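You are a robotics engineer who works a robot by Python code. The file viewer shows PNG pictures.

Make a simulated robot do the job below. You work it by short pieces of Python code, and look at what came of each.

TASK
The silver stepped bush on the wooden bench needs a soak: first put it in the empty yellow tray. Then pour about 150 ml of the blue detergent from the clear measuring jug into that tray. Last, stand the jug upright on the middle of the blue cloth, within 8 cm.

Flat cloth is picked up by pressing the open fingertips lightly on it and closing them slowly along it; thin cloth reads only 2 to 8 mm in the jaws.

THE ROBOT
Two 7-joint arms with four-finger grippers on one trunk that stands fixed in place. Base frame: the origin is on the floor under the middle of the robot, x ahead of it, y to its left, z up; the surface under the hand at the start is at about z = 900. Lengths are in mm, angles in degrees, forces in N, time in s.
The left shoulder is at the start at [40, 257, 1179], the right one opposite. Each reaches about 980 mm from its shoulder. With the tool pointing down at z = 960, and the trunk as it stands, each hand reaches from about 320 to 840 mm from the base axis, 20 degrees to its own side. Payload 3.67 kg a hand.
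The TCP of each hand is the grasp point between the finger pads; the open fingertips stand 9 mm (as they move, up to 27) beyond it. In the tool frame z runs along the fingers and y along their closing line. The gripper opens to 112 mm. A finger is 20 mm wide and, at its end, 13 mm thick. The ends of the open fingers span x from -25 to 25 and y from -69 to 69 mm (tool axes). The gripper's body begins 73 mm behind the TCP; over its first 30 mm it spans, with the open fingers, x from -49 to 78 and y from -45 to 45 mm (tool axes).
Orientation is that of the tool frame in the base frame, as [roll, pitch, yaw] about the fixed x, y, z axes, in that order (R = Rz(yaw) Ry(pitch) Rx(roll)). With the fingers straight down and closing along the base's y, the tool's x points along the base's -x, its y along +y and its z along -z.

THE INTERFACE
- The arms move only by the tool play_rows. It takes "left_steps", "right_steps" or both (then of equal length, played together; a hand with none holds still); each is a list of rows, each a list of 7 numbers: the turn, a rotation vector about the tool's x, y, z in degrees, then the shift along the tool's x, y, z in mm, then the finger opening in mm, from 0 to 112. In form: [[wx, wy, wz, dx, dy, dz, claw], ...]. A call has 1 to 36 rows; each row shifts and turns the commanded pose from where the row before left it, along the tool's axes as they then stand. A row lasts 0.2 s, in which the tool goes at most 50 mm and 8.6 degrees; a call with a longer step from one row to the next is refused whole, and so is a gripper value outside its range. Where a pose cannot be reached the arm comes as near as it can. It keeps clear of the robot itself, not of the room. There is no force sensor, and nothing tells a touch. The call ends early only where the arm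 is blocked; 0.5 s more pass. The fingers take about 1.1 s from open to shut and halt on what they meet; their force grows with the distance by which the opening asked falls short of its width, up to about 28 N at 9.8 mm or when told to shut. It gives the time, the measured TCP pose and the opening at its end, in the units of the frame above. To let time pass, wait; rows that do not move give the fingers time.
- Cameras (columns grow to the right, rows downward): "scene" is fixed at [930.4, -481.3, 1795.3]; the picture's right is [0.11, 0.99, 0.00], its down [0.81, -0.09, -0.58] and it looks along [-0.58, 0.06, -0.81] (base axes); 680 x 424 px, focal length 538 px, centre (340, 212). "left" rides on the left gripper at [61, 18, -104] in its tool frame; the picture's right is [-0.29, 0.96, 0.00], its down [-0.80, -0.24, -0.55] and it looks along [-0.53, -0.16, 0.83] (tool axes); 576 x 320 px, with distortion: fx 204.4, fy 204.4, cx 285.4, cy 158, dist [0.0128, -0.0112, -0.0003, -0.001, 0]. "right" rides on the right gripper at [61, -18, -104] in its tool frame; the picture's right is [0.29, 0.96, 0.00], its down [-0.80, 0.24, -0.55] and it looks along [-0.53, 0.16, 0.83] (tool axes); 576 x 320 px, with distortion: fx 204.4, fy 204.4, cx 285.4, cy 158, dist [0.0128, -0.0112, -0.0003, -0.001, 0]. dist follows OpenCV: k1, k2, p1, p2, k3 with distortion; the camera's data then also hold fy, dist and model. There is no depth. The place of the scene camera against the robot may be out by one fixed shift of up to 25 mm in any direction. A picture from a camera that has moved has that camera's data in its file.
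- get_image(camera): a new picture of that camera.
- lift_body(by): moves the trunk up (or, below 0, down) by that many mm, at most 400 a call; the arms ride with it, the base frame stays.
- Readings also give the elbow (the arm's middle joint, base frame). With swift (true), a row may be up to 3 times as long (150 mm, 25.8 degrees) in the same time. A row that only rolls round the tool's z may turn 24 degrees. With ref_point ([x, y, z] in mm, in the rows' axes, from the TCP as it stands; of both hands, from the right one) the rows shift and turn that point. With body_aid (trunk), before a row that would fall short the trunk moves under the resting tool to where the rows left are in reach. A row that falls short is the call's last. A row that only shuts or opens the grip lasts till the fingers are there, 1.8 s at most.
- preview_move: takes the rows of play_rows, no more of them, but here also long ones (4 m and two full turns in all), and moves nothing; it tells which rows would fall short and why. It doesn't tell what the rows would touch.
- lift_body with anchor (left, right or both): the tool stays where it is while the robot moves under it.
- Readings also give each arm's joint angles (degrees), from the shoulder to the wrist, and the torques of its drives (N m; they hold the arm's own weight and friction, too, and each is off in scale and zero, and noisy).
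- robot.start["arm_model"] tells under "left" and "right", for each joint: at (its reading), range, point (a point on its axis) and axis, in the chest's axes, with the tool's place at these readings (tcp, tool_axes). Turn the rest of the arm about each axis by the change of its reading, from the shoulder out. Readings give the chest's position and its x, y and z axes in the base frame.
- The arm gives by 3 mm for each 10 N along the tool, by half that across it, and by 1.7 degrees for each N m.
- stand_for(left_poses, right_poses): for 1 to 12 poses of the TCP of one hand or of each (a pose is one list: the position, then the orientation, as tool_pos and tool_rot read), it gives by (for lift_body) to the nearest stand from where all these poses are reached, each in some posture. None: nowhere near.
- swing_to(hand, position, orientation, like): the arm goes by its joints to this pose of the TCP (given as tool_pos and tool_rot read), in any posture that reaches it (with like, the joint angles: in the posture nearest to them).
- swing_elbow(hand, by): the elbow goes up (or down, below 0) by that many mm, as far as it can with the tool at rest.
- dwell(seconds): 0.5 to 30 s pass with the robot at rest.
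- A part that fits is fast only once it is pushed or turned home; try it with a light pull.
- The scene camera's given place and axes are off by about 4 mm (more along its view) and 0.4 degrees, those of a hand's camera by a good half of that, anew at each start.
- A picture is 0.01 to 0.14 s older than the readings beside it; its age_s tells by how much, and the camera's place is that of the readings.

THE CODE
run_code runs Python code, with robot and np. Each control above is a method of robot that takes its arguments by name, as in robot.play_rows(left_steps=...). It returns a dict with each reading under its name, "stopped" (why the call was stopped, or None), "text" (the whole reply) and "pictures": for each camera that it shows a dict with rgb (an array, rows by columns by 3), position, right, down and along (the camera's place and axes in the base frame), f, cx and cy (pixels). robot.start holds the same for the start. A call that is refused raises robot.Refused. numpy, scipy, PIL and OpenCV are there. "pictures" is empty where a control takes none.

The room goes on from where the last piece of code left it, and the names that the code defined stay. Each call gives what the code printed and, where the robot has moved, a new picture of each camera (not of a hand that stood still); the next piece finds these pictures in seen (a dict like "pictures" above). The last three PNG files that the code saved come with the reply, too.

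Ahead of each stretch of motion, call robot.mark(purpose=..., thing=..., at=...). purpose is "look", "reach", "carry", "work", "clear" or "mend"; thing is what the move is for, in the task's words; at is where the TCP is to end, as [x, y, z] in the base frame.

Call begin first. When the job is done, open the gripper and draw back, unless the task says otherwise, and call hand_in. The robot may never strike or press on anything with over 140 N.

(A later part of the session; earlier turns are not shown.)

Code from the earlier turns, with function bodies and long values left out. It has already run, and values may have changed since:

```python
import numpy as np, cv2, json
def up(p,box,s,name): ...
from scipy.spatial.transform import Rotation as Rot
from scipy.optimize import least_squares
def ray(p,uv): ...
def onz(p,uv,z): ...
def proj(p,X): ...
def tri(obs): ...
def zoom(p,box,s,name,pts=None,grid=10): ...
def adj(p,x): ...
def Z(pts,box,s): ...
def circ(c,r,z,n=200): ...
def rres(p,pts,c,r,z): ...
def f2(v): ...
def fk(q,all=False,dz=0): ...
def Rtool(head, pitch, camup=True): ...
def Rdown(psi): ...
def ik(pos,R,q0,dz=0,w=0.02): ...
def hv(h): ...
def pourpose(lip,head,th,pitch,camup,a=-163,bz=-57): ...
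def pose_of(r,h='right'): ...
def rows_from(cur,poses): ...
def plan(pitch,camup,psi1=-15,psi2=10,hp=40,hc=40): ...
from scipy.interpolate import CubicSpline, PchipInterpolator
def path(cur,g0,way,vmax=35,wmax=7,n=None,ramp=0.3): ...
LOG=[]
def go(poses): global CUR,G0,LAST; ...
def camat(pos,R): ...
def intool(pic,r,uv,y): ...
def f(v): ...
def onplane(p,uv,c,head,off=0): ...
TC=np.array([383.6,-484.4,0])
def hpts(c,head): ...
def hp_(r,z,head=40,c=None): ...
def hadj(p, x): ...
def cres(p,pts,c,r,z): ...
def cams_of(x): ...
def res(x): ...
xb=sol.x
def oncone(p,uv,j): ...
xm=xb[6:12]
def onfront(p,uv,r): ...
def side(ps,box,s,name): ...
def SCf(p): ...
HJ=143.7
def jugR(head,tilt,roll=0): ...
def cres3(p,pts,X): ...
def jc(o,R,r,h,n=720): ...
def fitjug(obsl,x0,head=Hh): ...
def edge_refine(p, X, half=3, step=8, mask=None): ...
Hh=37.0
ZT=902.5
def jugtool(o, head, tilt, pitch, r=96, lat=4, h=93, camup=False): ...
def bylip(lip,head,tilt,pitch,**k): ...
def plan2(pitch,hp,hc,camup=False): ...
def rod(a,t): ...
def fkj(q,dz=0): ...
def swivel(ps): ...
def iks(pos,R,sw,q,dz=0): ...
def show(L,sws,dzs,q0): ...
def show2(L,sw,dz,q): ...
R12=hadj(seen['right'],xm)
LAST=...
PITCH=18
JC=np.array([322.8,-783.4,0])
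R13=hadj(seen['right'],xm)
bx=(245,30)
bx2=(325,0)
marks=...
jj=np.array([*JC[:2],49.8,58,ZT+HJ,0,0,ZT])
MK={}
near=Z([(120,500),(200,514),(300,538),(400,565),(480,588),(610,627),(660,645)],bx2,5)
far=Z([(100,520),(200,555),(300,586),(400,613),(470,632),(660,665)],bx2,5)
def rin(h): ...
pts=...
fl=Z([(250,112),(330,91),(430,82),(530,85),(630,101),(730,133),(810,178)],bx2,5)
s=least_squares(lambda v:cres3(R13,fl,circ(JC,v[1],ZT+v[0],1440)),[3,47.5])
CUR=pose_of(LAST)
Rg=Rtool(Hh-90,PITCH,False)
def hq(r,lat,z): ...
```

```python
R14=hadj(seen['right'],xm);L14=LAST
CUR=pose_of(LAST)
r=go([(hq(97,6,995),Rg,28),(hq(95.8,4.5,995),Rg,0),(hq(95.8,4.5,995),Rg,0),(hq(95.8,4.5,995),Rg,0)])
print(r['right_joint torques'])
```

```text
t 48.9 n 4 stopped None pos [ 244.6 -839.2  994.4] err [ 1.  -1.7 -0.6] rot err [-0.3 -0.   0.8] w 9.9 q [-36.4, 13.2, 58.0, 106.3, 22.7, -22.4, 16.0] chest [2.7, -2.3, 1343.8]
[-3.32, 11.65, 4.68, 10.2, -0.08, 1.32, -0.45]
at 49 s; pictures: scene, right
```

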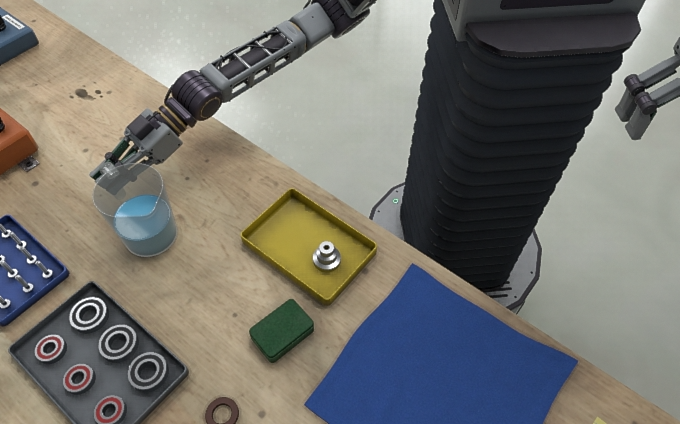

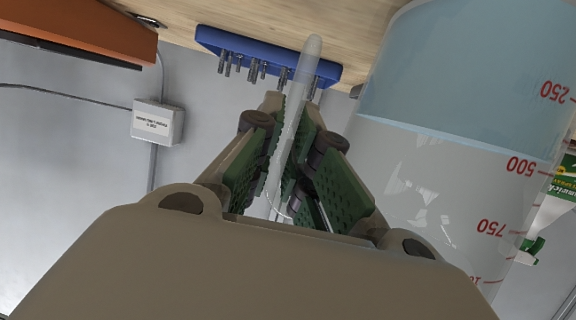

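```python
R15=hadj(seen['right'],xm);L15=LAST;S15=seen['scene']
CUR=(pose_of(LAST)[0],CUR[1])
robot.mark(purpose="carry",thing="clear measuring jug",at=[247,-834,1040])
r=go(path(CUR,0,[(CUR[0]+[2,4,45],CUR[1],0)],n=7,ramp=.45))
print(r['right_joint torques'])
```

```text
t 50.7 n 7 stopped None pos [ 247.  -834.4 1039.5] err [0.4 0.8 0.1] rot err [ 0.  -0.  -0.2] w 9.9 q [-37.4, 13.9, 60.7, 111.8, 22.9, -28.5, 16.8] chest [4.6, -4.1, 1344.6]
[-1.88, 13.59, 9.25, 13.71, 0.35, 3.03, 0.44]
at 51 s; pictures: scene, right
```

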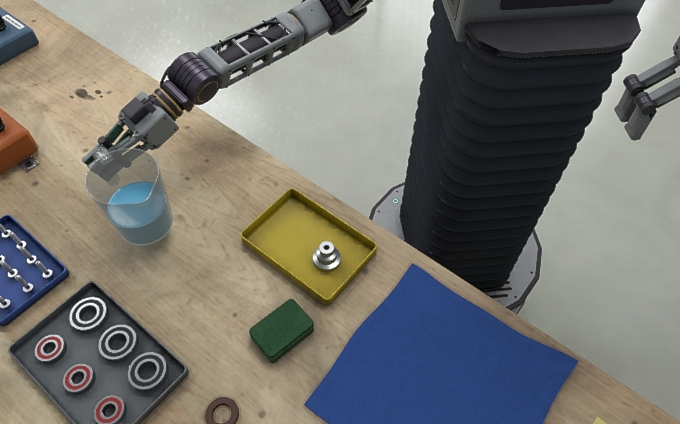

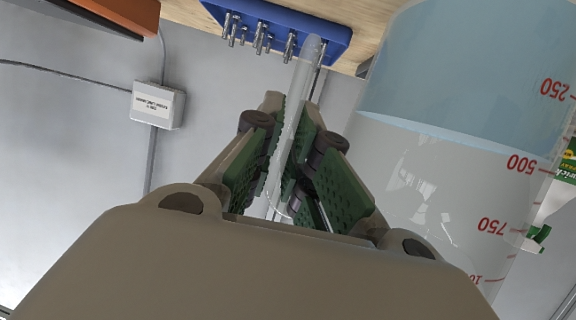

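```python
R16=hadj(seen['right'],xm);L16=LAST;S16=seen['scene']
zoom(R16,(340,0,576,320),3,'a.png')
zoom(S16,(75,135,185,255),8,'b.png')
zoom(hadj(LOG[-6]['pictures']['right'],xm) if False else R12,(230,0,350,105),8,'c.png')
```

```text
at 51 s; pictures: a.png, b.png, c.png
```

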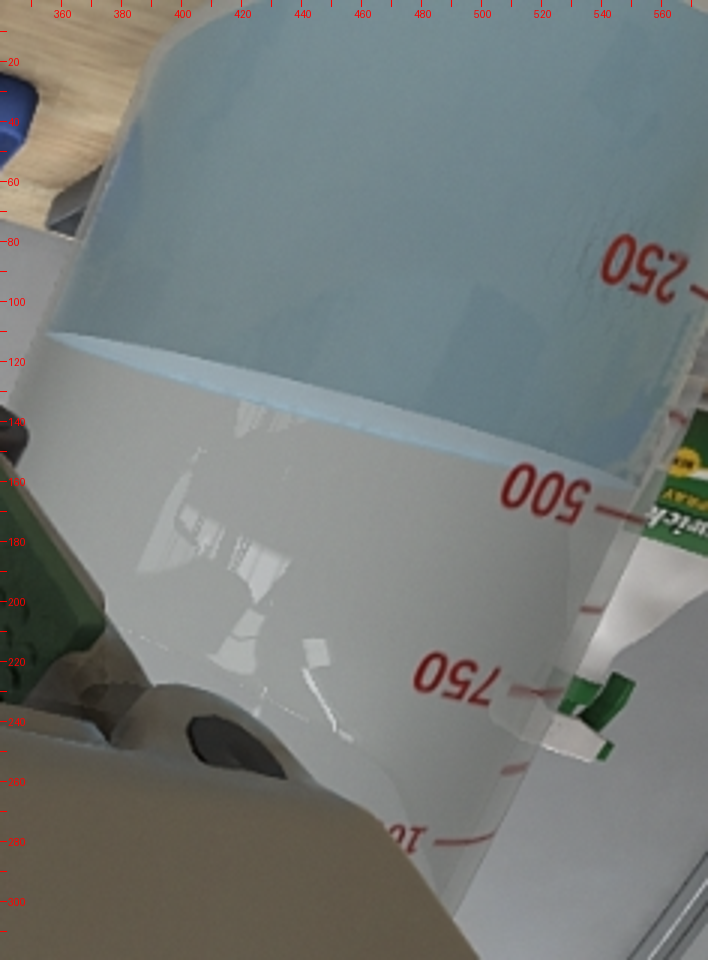

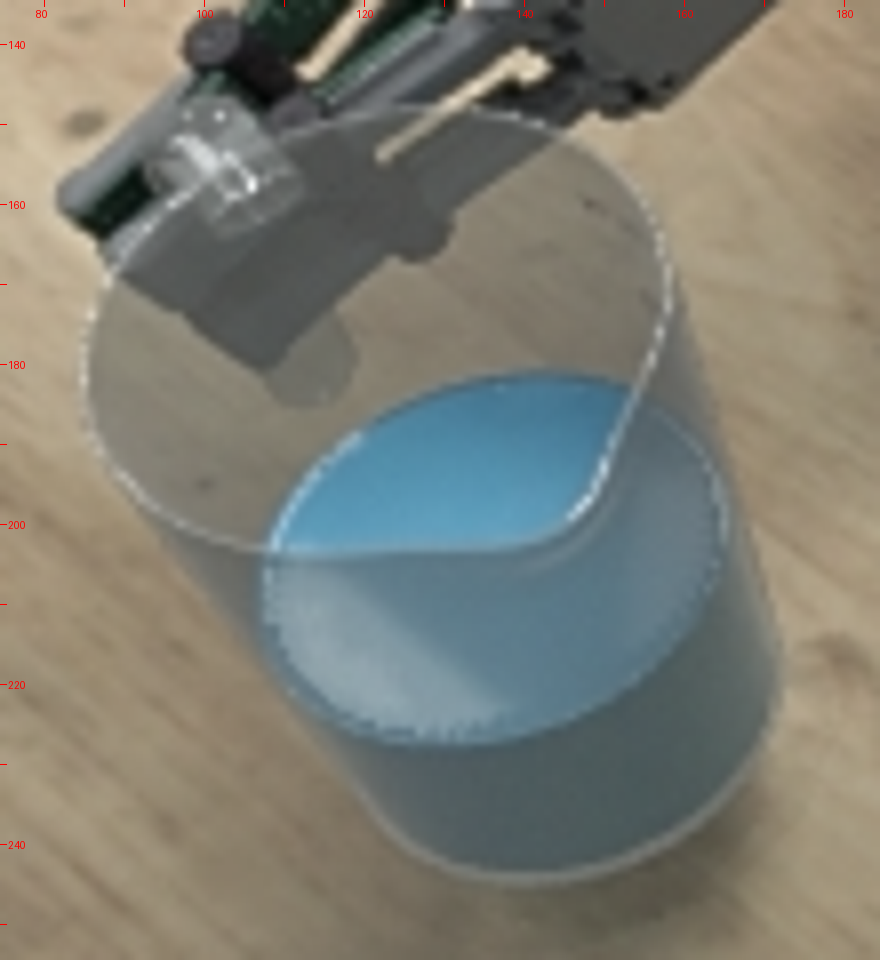

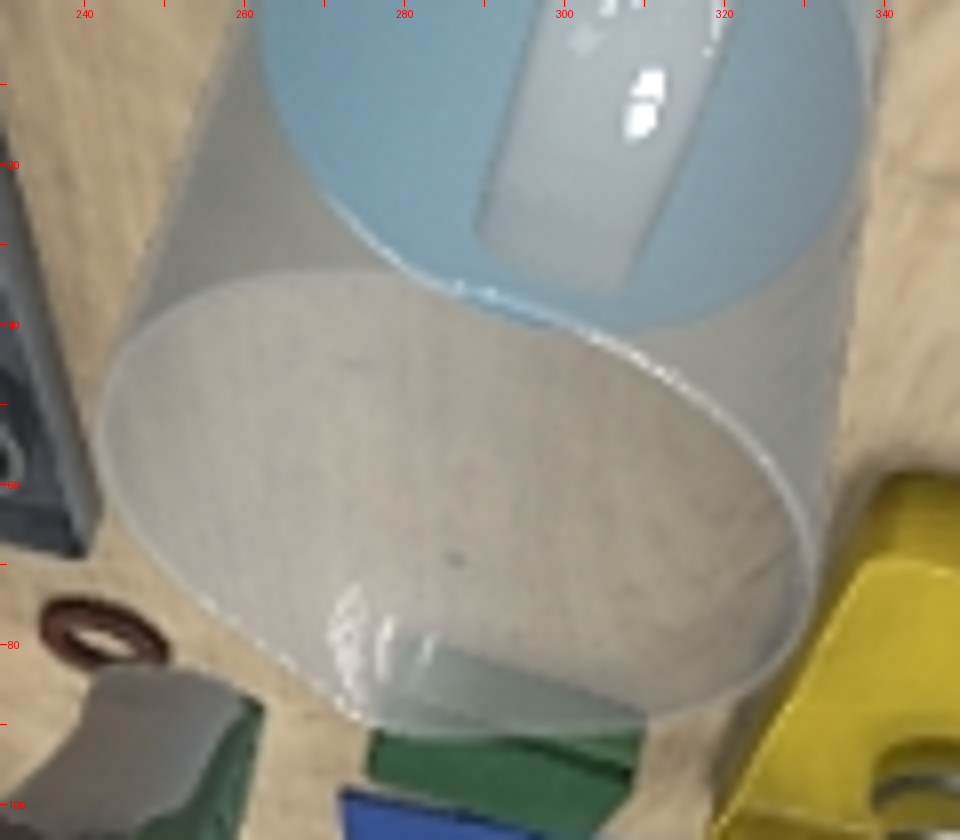

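```python
Rj0=jugR(Hh,0);o0=JC+[0,0,ZT]
M3={k:[Rj0.T@(oncone(R13,q,jj)-o0) for q in v] for k,v in marks.items()}
T3={k:Rj0.T@(oncone(R13,Z([q],bx2,5)[0],jj)-o0) for k,q in {250:(607,393),500:(510,632),750:(425,837)}.items()}  # centre of the last 0
b16=(340,0)
pp3=np.array([M3[250][0],M3[500][0],M3[625][0],M3[750][0],M3[875][0],M3[1000][0],T3[250],T3[500],T3[750]])
uv16=Z([(691,288),(597,508),(581,609),(510,691),(502,772),(436,842),(619,260),(518,486),(430,673)],b16,3)
bs=(75,135)
srim=Z([(84,380),(90,330),(116,268),(160,210),(300,128),(370,107),(440,104),(520,118),(590,150),(645,210),(668,275),(100,450),(150,507),(210,540)],bs,8)
sbase=Z([(385,832),(440,870),(520,884),(600,875),(680,838),(750,775),(781,700)],bs,8)
sspout=Z([(577,512)],bs,8)[0]
hb=Z([(165,42),(200,12),(240,-10)][:2],b16,3)
SPT=np.array([71.3,0,HJ+1])
def fpose(v):
    o=v[:3];R=jugR(*v[3:6]);sc=adj(SCf(S16),np.r_[v[6:9],0,0,0])
    return np.r_[(proj(R16,pp3@R.T+o)-uv16).ravel()/1.0,cres3(R16,hb,jc(o,R,49.8,.5))/2,cres3(sc,srim,jc(o,R,58,HJ))/.5,cres3(sc,sbase,jc(o,R,49.8,.5))/.5,(proj(sc,R@SPT+o)[0]-sspout)/.8,v[6:9]/1.5]
s=least_squares(fpose,[323,-780,947,37,0,0,0,0,0]);print(np.round(s.x,2),np.round(s.fun,1))
oJ=s.x[:3];RJ=jugR(*s.x[3:6]);pT,RT=pose_of(L16)
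oIn=RT.T@(oJ-pT);RIn=RT.T@RJ
print('tcp in jug',RJ.T@(pT-oJ))
# liquid volume model
def rin(h): return 47.7+0.06*h
FL=3.4
def rprof(h,phi): return rin(h)+13.3*np.clip((h-100)/(HJ-100),0,1)**2*np.exp(-(phi/np.radians(20))**2)
gx,gy,gh=np.meshgrid(np.arange(-58,72,1.)+.5,np.arange(-58,58,1.)+.5,np.arange(FL,HJ,1.)+.5,indexing='ij')
ins=np.hypot(gx,gy)<rprof(gh,np.arctan2(gy,gx));VX=np.c_[gx[ins],gy[ins],gh[ins]]
for h in(20,36.5,52.3,62.7,67.5,96,123.2):print(h,round(np.clip(h-VX[:,2]+.5,0,1).sum()/1000),end=' | ')
print()
def keep(t,lip=(69.6,HJ)):
    u=np.array([-np.sin(np.radians(t)),0,np.cos(np.radians(t))]);return ((VX@u)<u@[lip[0],0,lip[1]]).sum()/1000
for t in range(46,72,2):print(t,round(keep(t)),round(keep(t,(69.6,HJ-3))),round(keep(t,(56.3,HJ))))
```

```text
[ 324.2 -781.2  944.5   38.9    1.7    0.2    1.1   -0.3   -1. ] [ 0.4  0.1 -0.3  0.1  0.6 -0.1  0.4 -0.3  0.4  0.3 -0.5  0.8 -0.8  0.1 -0.1 -0.2 -0.2 -0.6  0.   0.1  0.6  0.7  0.3 -0.5 -0.1 -0.9 -0.4  0.2  0.2  0.4 -0.7
 -0.2 -0.4 -0.9 -0.2 -0.5  0.1 -0.1  0.3 -0.   0.6 -0.8  1.8  0.8 -0.2 -0.7]
tcp in jug [-96.3   7.3  92.1]
20 122 | 36.5 249 | 52.3 375 | 62.7 460 | 67.5 500 | 96 748 | 123.2 1001 | 
46 552 525 676
48 509 483 641
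50 464 438 604
52 417 392 564
54 370 347 521
56 324 304 477
58 281 263 432
60 240 223 389
62 201 187 347
64 166 153 306
66 133 122 267
68 103 94 230
70 76 69 195
at 51 s; pictures: none, as the robot has not moved
```

```python
LIPJ=np.array([71.,0,HJ])
def tool_from_jug(o,Rj):
    R=Rj@RIn.T;return np.array(o)-R@oIn,R
def jug_from_tool(p,R): return p+R@oIn,R@RIn
def state(r):
    o,Rj=jug_from_tool(*pose_of(r));e=Rot.from_matrix(Rj).as_euler('ZYX',degrees=True);return o+Rj@LIPJ,e
SURF=np.r_[circ([0,0],49.8,0,48),circ([0,0],52.5,48,48),circ([0,0],55.3,96,48),circ([0,0],58,HJ,48),[LIPJ]]
def prof(n,ramp):
    t=np.linspace(0,1,2001);v=np.minimum(1,np.minimum(t,1-t)/ramp);v=np.sin(v*np.pi/2)**1.5
    u=np.cumsum(v);u=(u-u[0])/(u[-1]-u[0]);return np.interp(np.arange(1,n+1)/n,t,u)
def jugpath(r,way,n,ramp=.35,w=None,ref=LIPJ):
    o,Rj=jug_from_tool(*pose_of(r));e=Rot.from_matrix(Rj).as_euler('ZYX',degrees=True)
    K=np.array([np.r_[o+Rj@ref,e]]+[np.r_[a,h,t,0] for a,h,t in way],float)
    d=np.linalg.norm(np.diff(K,axis=0)*[1,1,1,1.5,2.5,0],axis=1) if w is None else np.array(w,float)
    s=np.r_[0,np.cumsum(d)];f=PchipInterpolator(s,K);out=[];info=[]
    for u in prof(n,ramp):
        k=f(u*s[-1]);Rk=jugR(*k[3:]);ok=k[:3]-Rk@ref
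        out.append((*tool_from_jug(ok,Rk),0.))
        X=SURF@Rk.T+ok;a=(X-TC)@hv(45);b_=(X-TC)@hv(135);m=(abs(a)<118)&(abs(b_)<84)
        info.append(np.r_[k[:5],X[:,2].min(),X[m,2].min() if m.any() else 0])
    return out,np.array(info)
TC=np.array([382,-483.3,0.])
HP=100
land=TC-hv(45)*33
LP=land-hv(HP)*20
print(state(LAST),LP)
way=[([378,-640,1085],72,14),(LP+[3,-26,1043],95,34),(LP+[0,0,1012],HP,45)]
pp,info=jugpath(LAST,way,24);print(info)
CUR=pose_of(LAST)
rest=[(*tool_from_jug(LP+[0,0,z]-jugR(HP,t)@LIPJ,jugR(HP,t)),0) for t,z in((52,997),(58,988),(66,980))]
print(robot.preview_move(right_steps=rows_from(CUR,pp+rest))['text'])
A=np.array(rows_from(CUR,pp));print(np.linalg.norm(A[:,:3],axis=1),np.linalg.norm(A[:,3:6],axis=1))
```

```text
(array([ 383.1, -734.4, 1086. ]), array([38.8,  1.7,  0.2])) [ 362.1 -526.3    0. ]
[[ 383.1 -733.9 1086.    39.     1.8  943.     0. ]
 [ 383.1 -731.7 1086.    39.9    2.   943.1    0. ]
 [ 383.  -727.2 1086.    41.6    2.4  943.3    0. ]
 [ 382.8 -720.2 1086.    44.3    3.1  943.6    0. ]
 [ 382.5 -710.8 1086.    47.9    4.1  944.1    0. ]
 [ 382.  -699.3 1085.9   52.1    5.4  944.8    0. ]
 [ 381.3 -686.3 1085.8   56.8    7.   945.7    0. ]
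 [ 380.4 -672.6 1085.6   61.6    8.9  946.9    0. ]
 [ 379.5 -658.8 1085.4   66.2   11.   948.3    0. ]
 [ 378.4 -645.1 1085.1   70.4   13.1  950.     0. ]
 [ 377.2 -631.7 1084.3   74.5   15.4  951.4    0. ]
 [ 375.6 -618.1 1081.2   78.4   17.9  951.     0. ]
 [ 373.5 -604.5 1076.1   82.1   20.7  949.1 1076.1]
 [ 371.4 -591.2 1069.5   85.7   23.6  946.2 1069.5]
 [ 369.2 -578.5 1061.8   88.9   26.6  942.8 1026.2]
 [ 367.2 -566.4 1053.6   91.8   29.8  939.4 1020. ]
 [ 365.6 -555.6 1045.6   94.3   32.9  936.5 1014.1]
 [ 364.4 -546.6 1038.    96.2   36.   934.1  971.7]
 [ 363.6 -539.4 1030.1   97.7   38.8  931.5  967.4]
 [ 362.9 -533.9 1023.    98.7   41.3  929.   963.6]
 [ 362.5 -530.  1017.6   99.4   43.1  927.2  960.4]
 [ 362.3 -527.7 1014.1   99.8   44.3  926.   958.5]
 [ 362.2 -526.6 1012.4  100.    44.9  925.5  957.6]
 [ 362.1 -526.3 1012.   100.    45.   925.4  957.4]]
every row is in reach
[0.2 0.9 1.8 2.8 3.7 4.4 4.9 5.1 5.  4.8 4.6 4.6 4.6 4.6 4.5 4.3 4.  3.6 3.2 2.6 2.  1.2 0.6 0.1] [ 0.3  1.5  3.1  5.1  7.2  9.4 11.5 13.1 14.1 14.6 14.9 14.9 15.1 15.3 15.3 15.2 14.4 12.8 11.   8.8  6.5  4.1  2.   0.4]
at 51 s; pictures: scene
```

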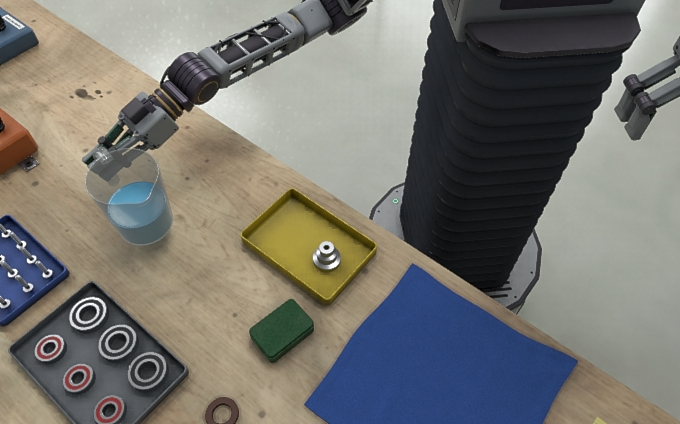

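```python
robot.mark(purpose="carry",thing="clear measuring jug",at=list(pp[-1][0].round()))
r=go(pp);print(state(r),r['right_joint torques'],r['right_elbow'])
```

```text
t 56.1 n 24 stopped None pos [ 381.3 -680.2 1092.4] err [-0.5 -0.2 -1.4] rot err [-0.2  0.1  0.2] w 9.9 q [-42.1, 23.5, 56.8, 112.9, 103.2, -36.4, -101.4] chest [5.1, -4.0, 1344.1]
(array([ 361.3, -526.3, 1011.1]), array([100.2,  44.8,   0.2])) [0.9, 12.34, 9.81, 11.39, 2.11, 1.77, 0.14] [-155.5, -422.6, 1099.4]
at 56 s; pictures: scene, right
```

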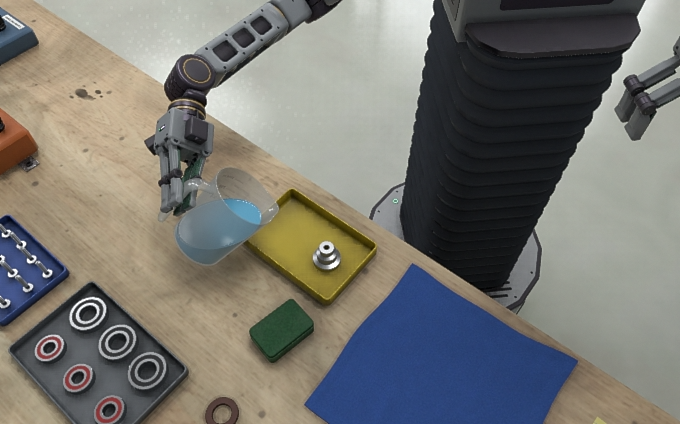

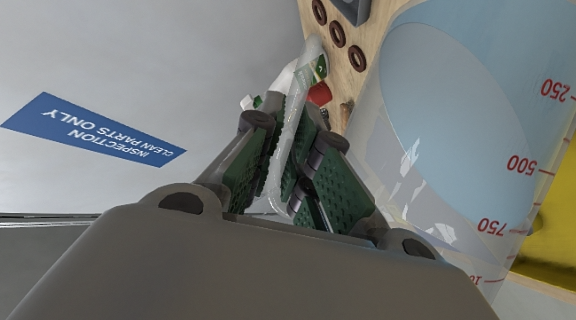

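```python
def outline(o,Rj,zl,n=360):
    u=Rj[2];c=zl-o[2];pts=[]
    hs=np.arange(FL,HJ+.01,.1)
    for ph in np.linspace(-np.pi,np.pi,n,endpoint=False):
        rr_=rprof(hs,ph);z=rr_*np.cos(ph)*u[0]+rr_*np.sin(ph)*u[1]+hs*u[2]
        if z[0]>c:
            k=(c-FL*u[2])/(np.cos(ph)*u[0]+np.sin(ph)*u[1]);pts.append([k*np.cos(ph),k*np.sin(ph),FL]) if 0<k<rr_[0] else None
        elif (z>=c).any():
            i=np.argmax(z>=c);pts.append([rr_[i]*np.cos(ph),rr_[i]*np.sin(ph),hs[i]])
    return np.array(pts)@Rj.T+o
def vol(o,Rj,zl): return np.clip(zl-(VX@Rj[2]+o[2])+.5,0,1).sum()/1000
def level(o,Rj,V):
    z=np.sort(VX@Rj[2]+o[2]);return z[int(V*1000)]
def pics():
    return (hadj(robot.get_image(camera='right')['pictures']['right'],xm),SCf(robot.get_image(camera='scene')['pictures']['scene']),hadj(robot.get_image(camera='left')['pictures']['left'],xb[12:18]))
Rr,Sc,Lf=pics();o,Rj=jug_from_tool(*pose_of(LAST));zl=level(o,Rj,460);print('level',zl,'lip',o+Rj@LIPJ)
R17,S17,L17=Rr,Sc,LAST
O=outline(o,Rj,zl,120)
zoom(Rr,(340,0,576,320),3,'a.png',proj(Rr,np.r_[O,pp3@Rj.T+o]))
zoom(Sc,(150,150,340,290),6,'b.png',proj(Sc,np.r_[O[::2],jc(o,Rj,58,HJ,40),jc(o,Rj,49.8,.5,40),[o+Rj@LIPJ],[LP+[0,0,905]],[land+[0,0,905]]]))
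zoom(Lf,(0,0,180,130),6,'c.png',proj(Lf,[o+Rj@LIPJ,LP+[0,0,905],land+[0,0,905]]))
```

```text
level 1002.6174055551481 lip [ 361.3 -526.3 1011.1]
at 56 s; pictures: a.png, b.png, c.png
```

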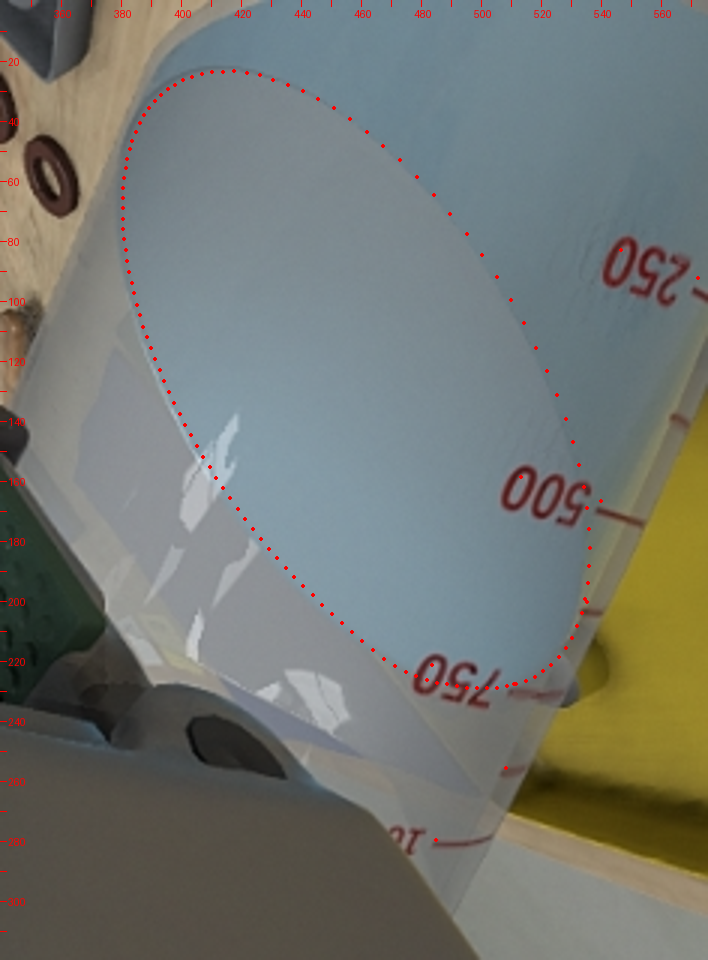

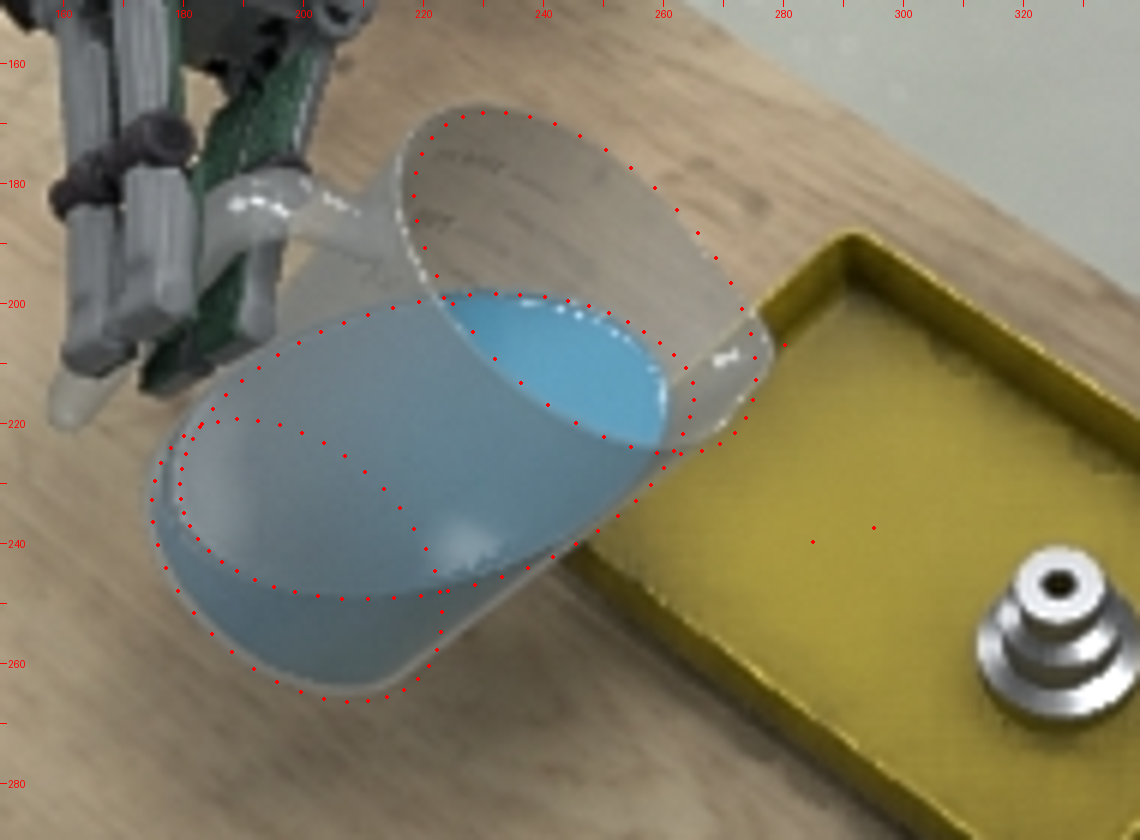

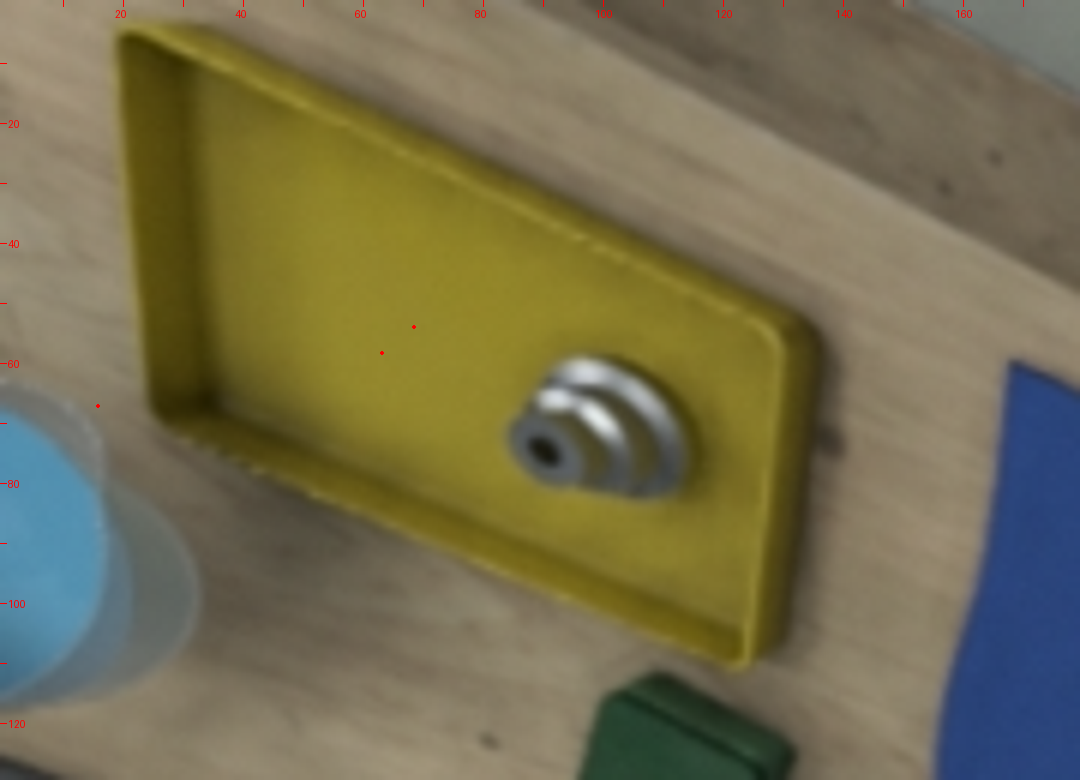

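```python
def measure(Rr,r,Vs=np.arange(250,475,3.),show='a.png'):
    o,Rj=jug_from_tool(*pose_of(r));img=cv2.GaussianBlur(Rr['rgb'].astype(np.float32),(0,0),.8)
    sc=[]
    for V in Vs:
        O=outline(o,Rj,level(o,Rj,V),90);uv=proj(Rr,O);t=np.gradient(uv,axis=0);t/=np.linalg.norm(t,axis=1)[:,None];n=np.c_[t[:,1],-t[:,0]]
        m=(uv[:,1]>4)&(uv[:,1]<235)&(uv[:,0]<570)
        def smp(q):q=q.astype(np.float32);return cv2.remap(img,q[:,0][None],q[:,1][None],cv2.INTER_LINEAR)[0]
        d=np.linalg.norm(smp(uv+n*1.2)-smp(uv-n*1.2),axis=1);sc.append(np.minimum(d[m],10).mean())
    sc=np.array(sc);V=Vs[sc.argmax()]
    zoom(Rr,(340,0,576,320),3,show,proj(Rr,outline(o,Rj,level(o,Rj,V),60)))
    return V,sc
V,sc=measure(R17,L17,np.arange(430,495,3.));print('calibration reads',V,sc.round(1))
CUR=pose_of(LAST)
pp,info=jugpath(LAST,[(LP+[0,0,999],HP,51),(LP+[0,0,991],HP,55)],13,ramp=.25,w=[1,1.5]);print(info[:,2:])
robot.mark(purpose="work",thing="pour blue detergent into the yellow tray",at=list(pp[-1][0].round()))
r=go(pp);print(state(r),r['right_joint torques'])
```

```text
calibration reads 466.0 [3.7 3.9 4.  3.9 4.6 4.9 5.2 6.3 6.7 7.2 8.2 8.8 9.1 8.3 7.9 7.4 7.2 7.2 6.8 6.7 6.5 6.1]
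[[1010.6  100.2   45.   924.1  956.1]
 [1008.7  100.1   46.   924.2  955.6]
 [1005.6  100.1   47.6  924.4  955.1]
 [1002.6  100.    49.2  924.7  954.4]
 [1000.   100.    50.5  924.9  953.7]
 [ 998.   100.    51.5  925.1  953.3]
 [ 996.2  100.    52.4  925.3  953.9]
 [ 994.6  100.    53.2  925.5  953.5]
 [ 993.2  100.    53.9  925.7  953.2]
 [ 992.   100.    54.5  925.9  953. ]
 [ 991.3  100.    54.9  925.9  952.8]
 [ 991.   100.    55.   925.9  952.7]
 [ 991.   100.    55.   925.9  952.7]]
t 58.8 n 13 stopped None pos [ 378.5 -663.7 1099.4] err [-0.4 -0.   0.9] rot err [0.1 0.1 0.1] w 9.9 q [-40.8, 19.2, 56.3, 116.7, 100.8, -34.6, -110.8] chest [4.9, -3.8, 1344.1]
(array([ 362.3, -526.1,  992.2]), array([99.7, 54.9, -0.1])) [0.41, 12.15, 9.19, 11.91, 1.92, 1.78, 0.09]
at 59 s; pictures: scene, right, a.png
```

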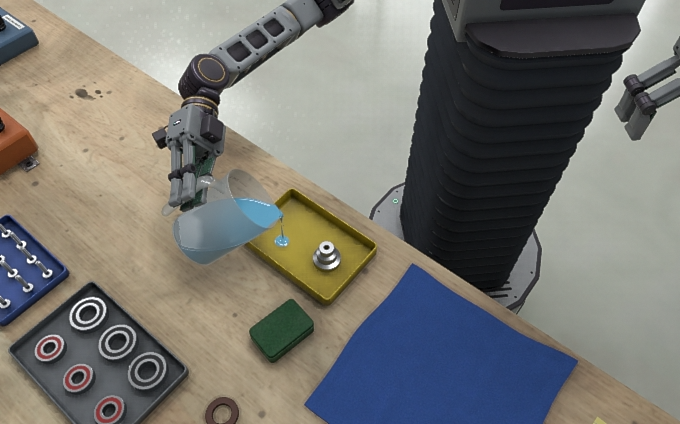

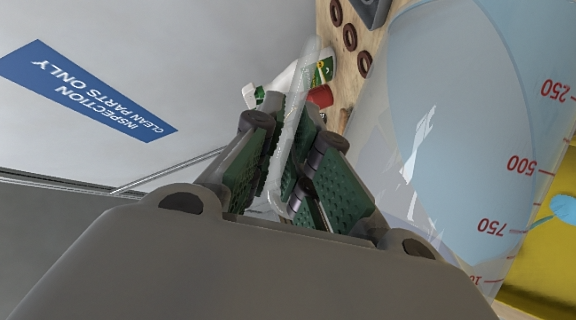

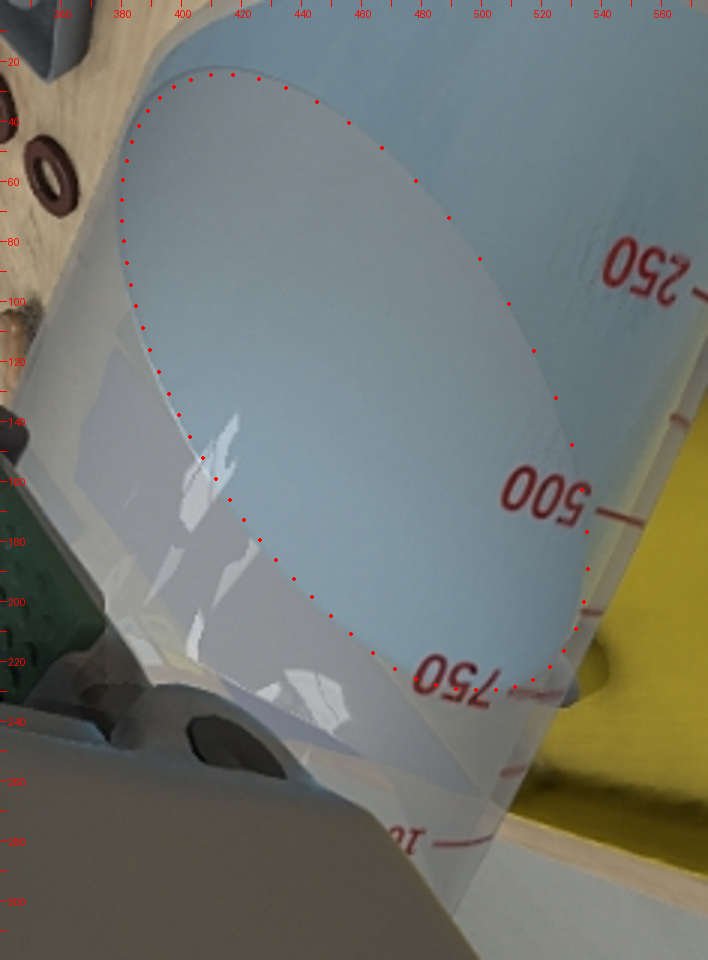

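```python
R18=hadj(seen['right'],xm);L18=LAST
Rr,Sc,Lf=pics()
V,sc=measure(R18,L18,np.arange(400,490,3.),'a.png');print('at end of tilt',V,sc.round(1))
V,sc=measure(Rr,L18,np.arange(380,490,3.),'b.png');print('now',V,sc.round(1))
side([seen['scene'],Sc],(200,160,340,290),5,'c.png')
```

```text
at end of tilt 466.0 [3.5 3.6 3.7 3.8 3.8 3.7 3.6 3.7 3.7 3.7 3.7 3.7 3.9 4.2 4.4 4.7 5.1 5.4 6.3 6.9 7.3 7.6 7.6 6.7 6.2 6.1 6.1 6.  5.9 6. ]
now 455.0 [2.8 3.  3.1 3.2 3.2 3.3 3.3 3.5 3.6 3.7 3.7 3.6 3.5 3.6 3.4 3.5 3.7 4.  4.1 4.4 4.7 5.2 6.  6.5 6.9 7.2 7.  6.4 5.9 5.7 5.6 5.7 5.7 5.5 5.2 4.9 4.8]
at 62 s; pictures: a.png, b.png, c.png
```

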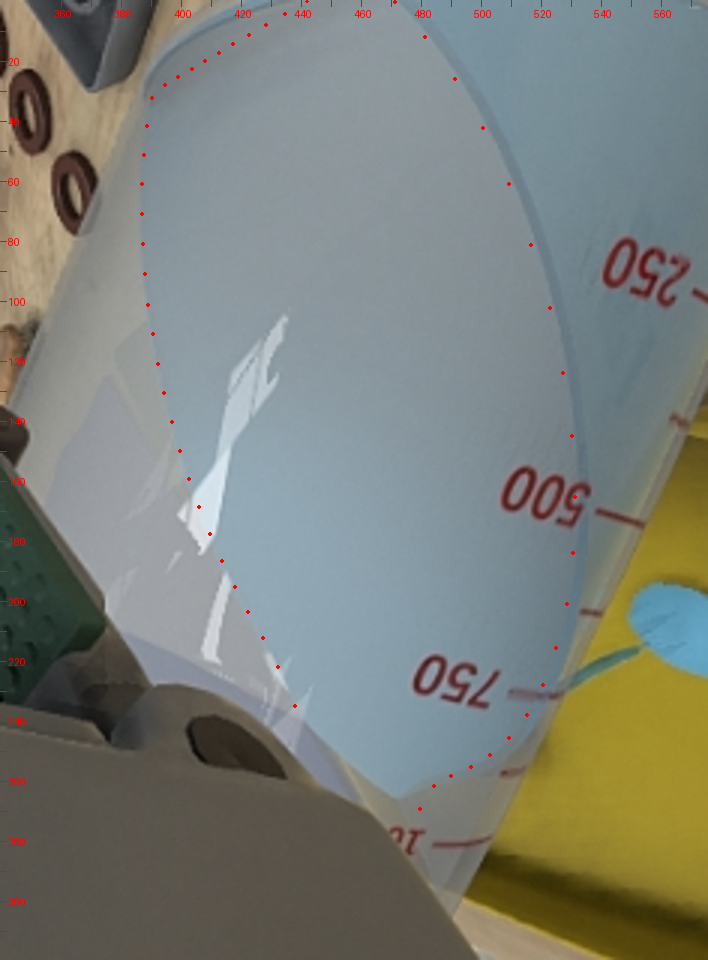

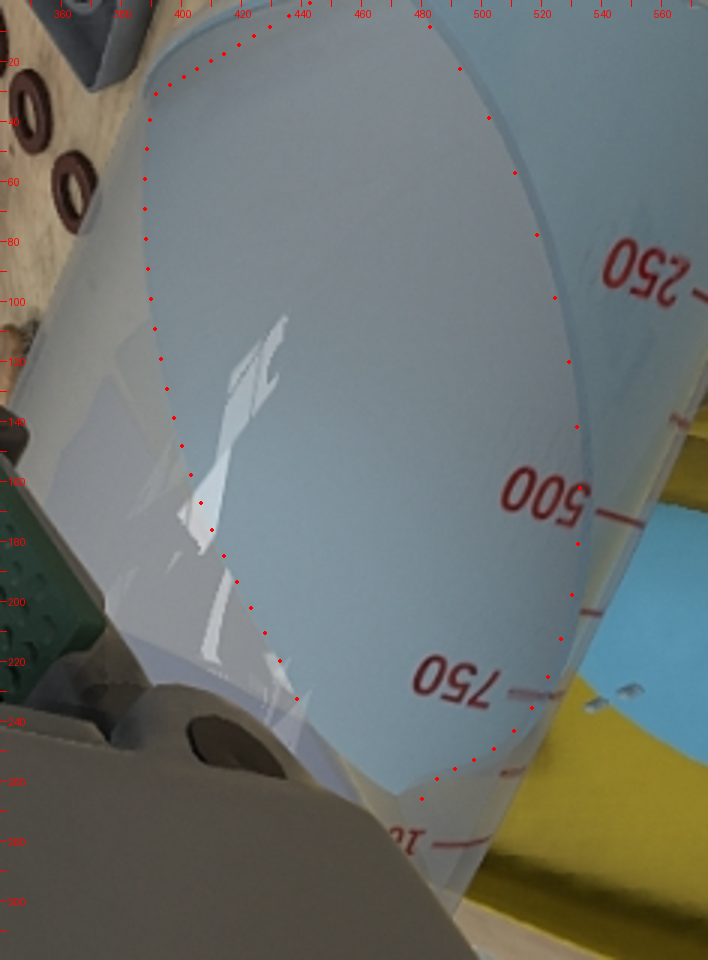

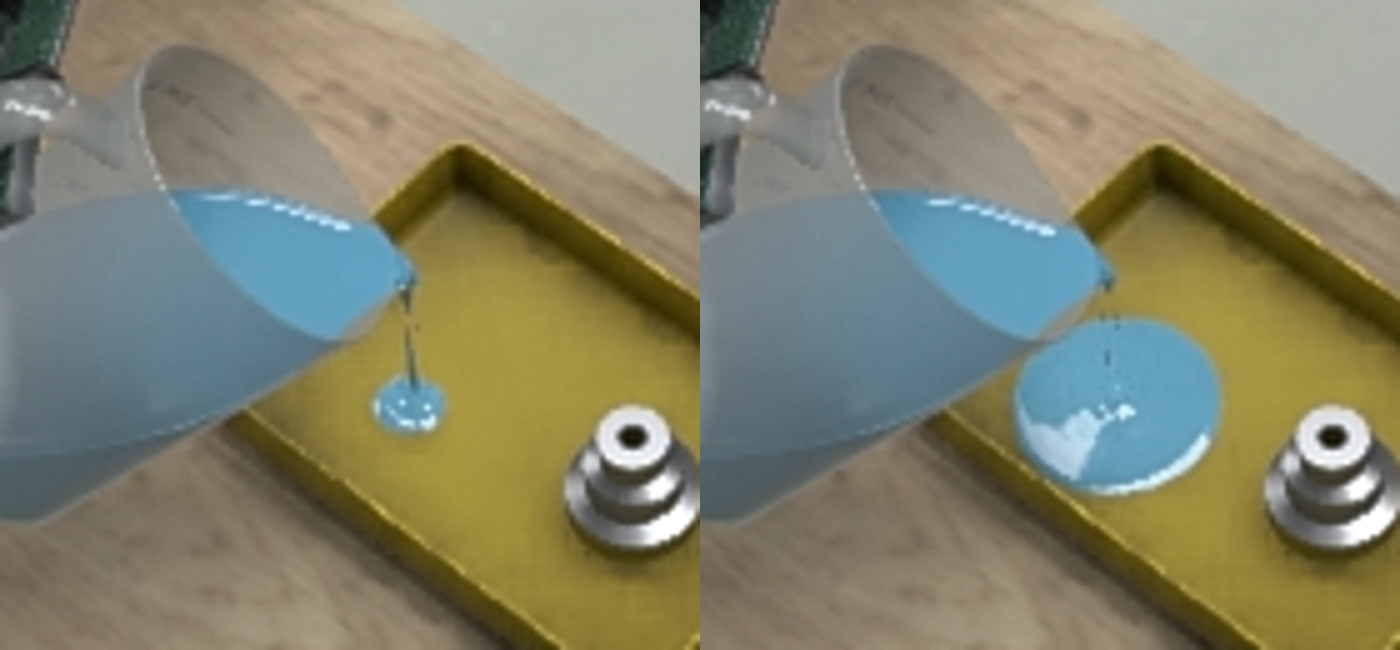

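```python
from scipy.optimize import brentq
rl=brentq(lambda a:keep(54.9,(a,HJ))-449,50,72);print('effective lip',rl,[(t,round(keep(t,(rl,HJ)))) for t in(58,59,60,60.5,61,61.5,62,63)])
tt=brentq(lambda t:keep(t,(rl,HJ))-316,56,66);print('tilt',tt)
CUR=pose_of(LAST);LP2=LP+hv(HP)*8
pp,info=jugpath(LAST,[(LP2+[0,0,980],HP,tt)],13,ramp=.25);print(info[:,2:])
r=go(pp);print(state(r),r['right_joint torques'])
```

```text
effective lip 60.696850194594724 [(58, 380), (59, 357), (60, 336), (60.5, 326), (61, 315), (61.5, 305), (62, 295), (63, 275)]
tilt 60.961544561605805
[[992.   99.7  55.  926.9 953.7]
 [991.4  99.8  55.3 927.  953.6]
 [990.3  99.8  55.8 927.2 953.3]
 [989.1  99.8  56.4 927.3 953.1]
 [987.9  99.8  57.  927.5 952.8]
 [986.7  99.9  57.6 927.7 951.5]
 [985.5  99.9  58.2 927.9 951.2]
 [984.3  99.9  58.8 928.1 951. ]
 [983.1  99.9  59.4 928.2 950.7]
 [981.9 100.   60.  928.5 950.5]
 [980.8 100.   60.6 928.6 950.3]
 [980.2 100.   60.9 928.8 950.1]
 [980.  100.   61.  928.8 950.1]]
t 68.2 n 13 stopped None pos [ 376.5 -644.9 1103.6] err [ 1.1 -0.8  2.4] rot err [-0.1 -0.1  0.1] w 9.9 q [-40.6, 15.6, 55.4, 120.0, 99.5, -33.2, -117.2] chest [3.3, -2.9, 1343.9]
(array([ 361.6, -519.1,  982.5]), array([100.1,  60.9,   0. ])) [-0.21, 9.95, 8.33, 12.08, 1.78, 1.78, -0.06]
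at 68 s; pictures: scene, right
```

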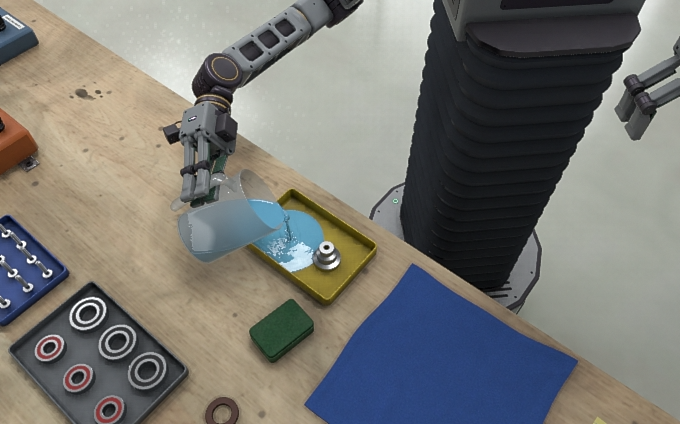

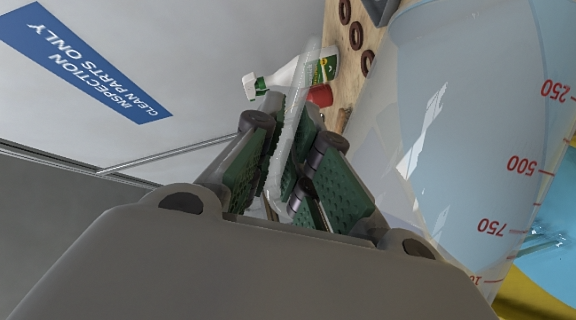

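```python
Rr,Sc,Lf=pics();R19=hadj(seen['right'],xm);L19=LAST
V,sc=measure(Rr,L19,np.arange(290,400,3.),'b.png');print('now',V,sc.round(1))
V,sc=measure(R19,L19,np.arange(320,430,3.),'a.png');print('at end of tilt',V,sc.round(1))
side([seen['scene'],Sc],(230,170,390,310),4,'c.png')
```

```text
now 323.0 [3.  3.2 3.2 3.4 3.5 3.8 3.9 4.1 4.3 4.2 4.5 4.7 4.7 4.6 4.4 4.3 4.3 4.2 4.  3.7 3.6 3.7 3.6 3.6 3.3 3.3 3.2 3.2 3.3 3.3 3.5 3.4 3.2 2.9 2.7 2.8 2.9]
at end of tilt 380.0 [3.5 3.3 2.9 2.7 2.7 2.9 3.  3.3 3.4 3.5 3.8 4.  3.9 3.9 4.  4.2 4.3 4.5 4.8 4.9 5.1 5.  4.9 4.6 4.4 4.3 4.2 4.  3.9 3.8 3.7 3.7 3.4 3.1 2.9 2.8 2.6]
at 72 s; pictures: b.png, a.png, c.png
```

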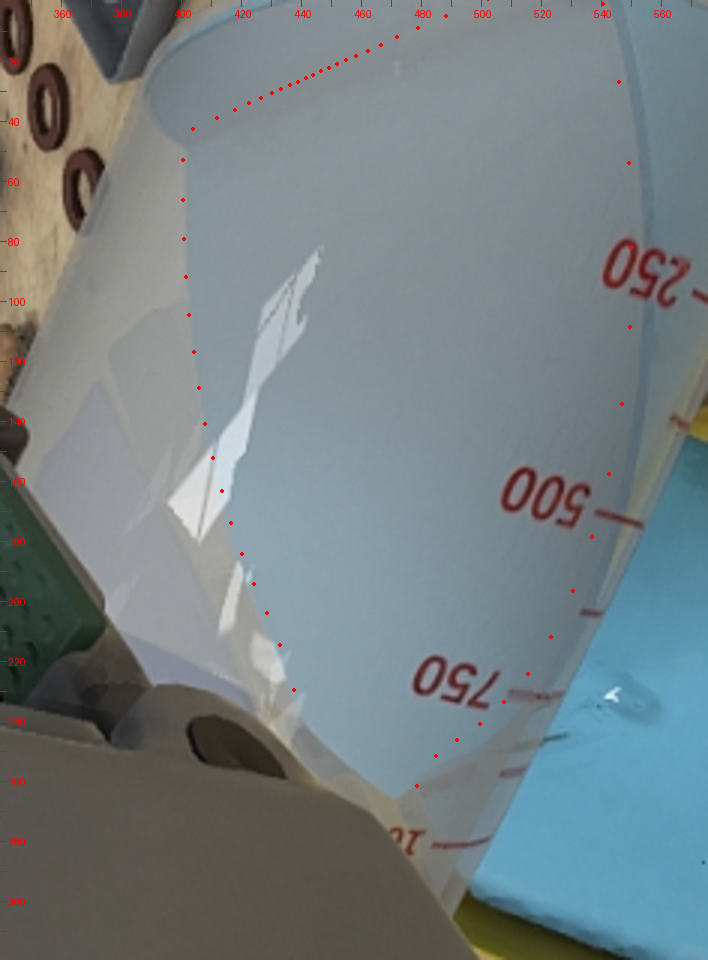

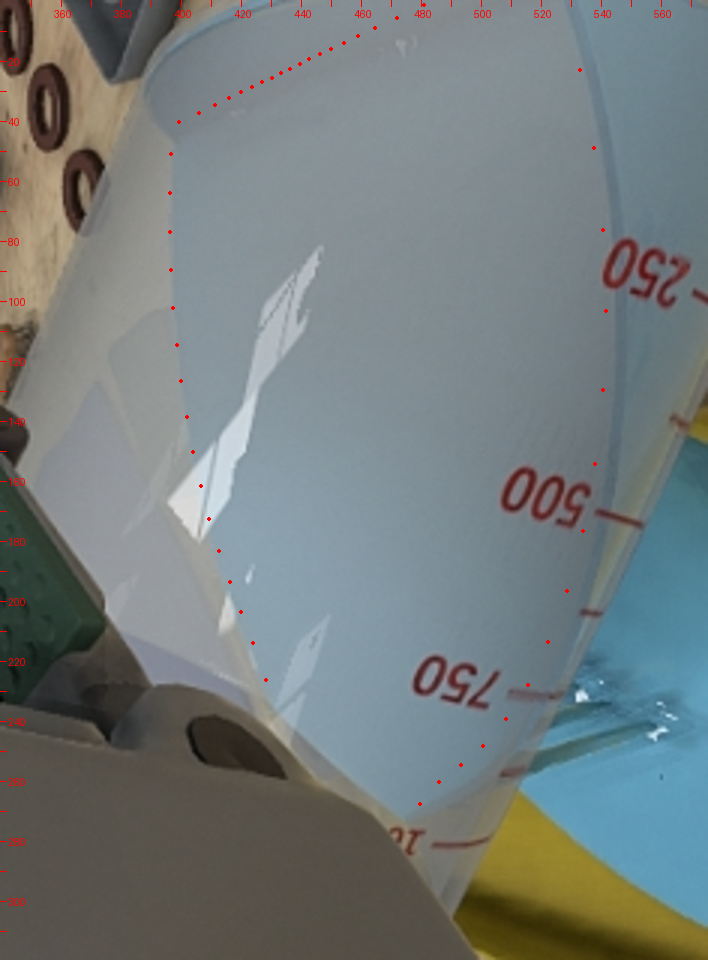

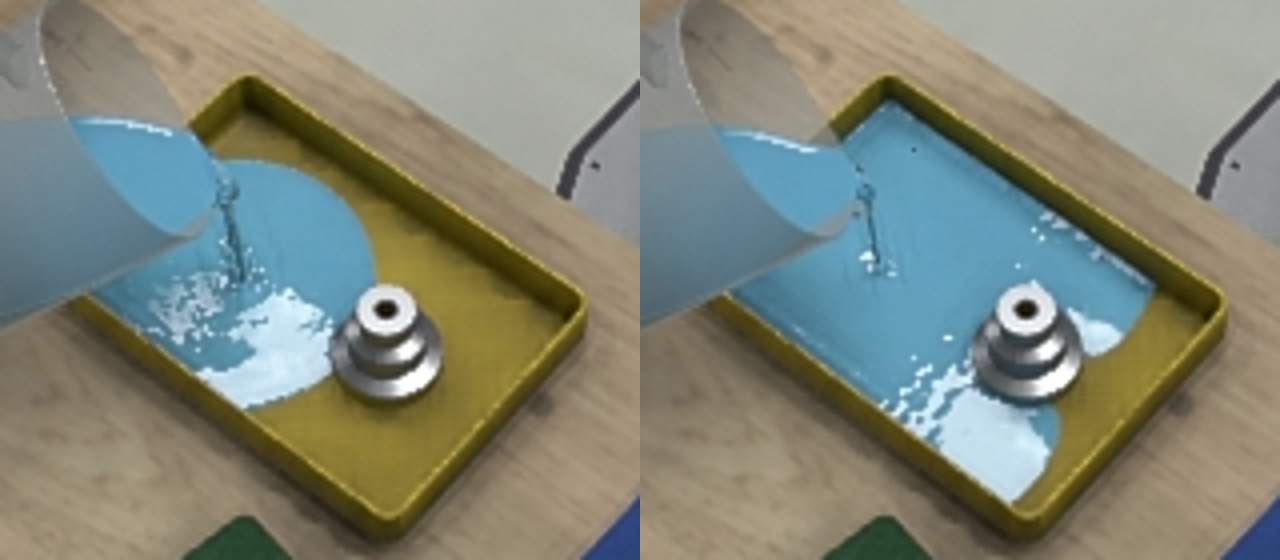

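```python
CUR=pose_of(LAST)
pp,info=jugpath(LAST,[(LP2+[0,0,1014],HP,44.8)],8,ramp=.4)
r=go(pp);print(state(r),info[:,5].min())
```

```text
t 76.9 n 8 stopped None pos [ 379.5 -672.4 1092.9] err [-0.9  0.  -2.4] rot err [ 0.  -0.  -0.3] w 9.9 q [-42.4, 22.4, 56.6, 114.4, 102.5, -36.0, -101.4] chest [3.3, -3.1, 1343.4]
(array([ 359.7, -518.8, 1010.9]), array([100.1,  45.1,   0. ])) 926.9729304109302
at 77 s; pictures: scene, right
```

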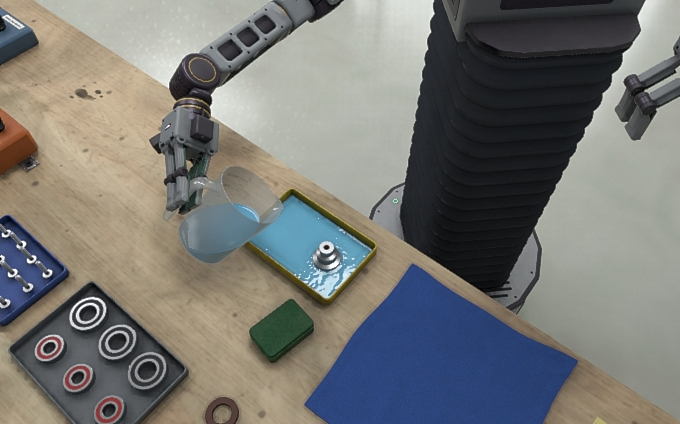

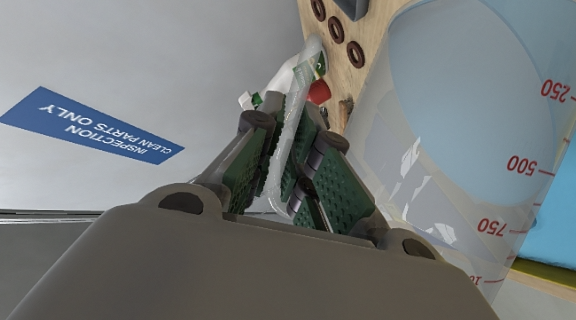

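```python
Rr,Sc,Lf=pics();L20=LAST
V,sc=measure(Rr,L20,np.arange(260,350,3.),'a.png');print('now',V,sc.round(1))
zoom(Sc,(160,150,400,320),4,'b.png')
zoom(Lf,(0,0,180,130),5,'c.png')
```

```text
now 320.0 [2.3 2.3 2.4 2.7 2.7 3.  2.9 2.9 3.2 3.3 3.5 3.6 3.7 4.3 4.4 5.6 5.7 5.8 6.5 6.7 7.6 7.6 7.5 7.1 7.  6.9 6.  5.9 5.  4.9]
at 78 s; pictures: a.png, b.png, c.png
```

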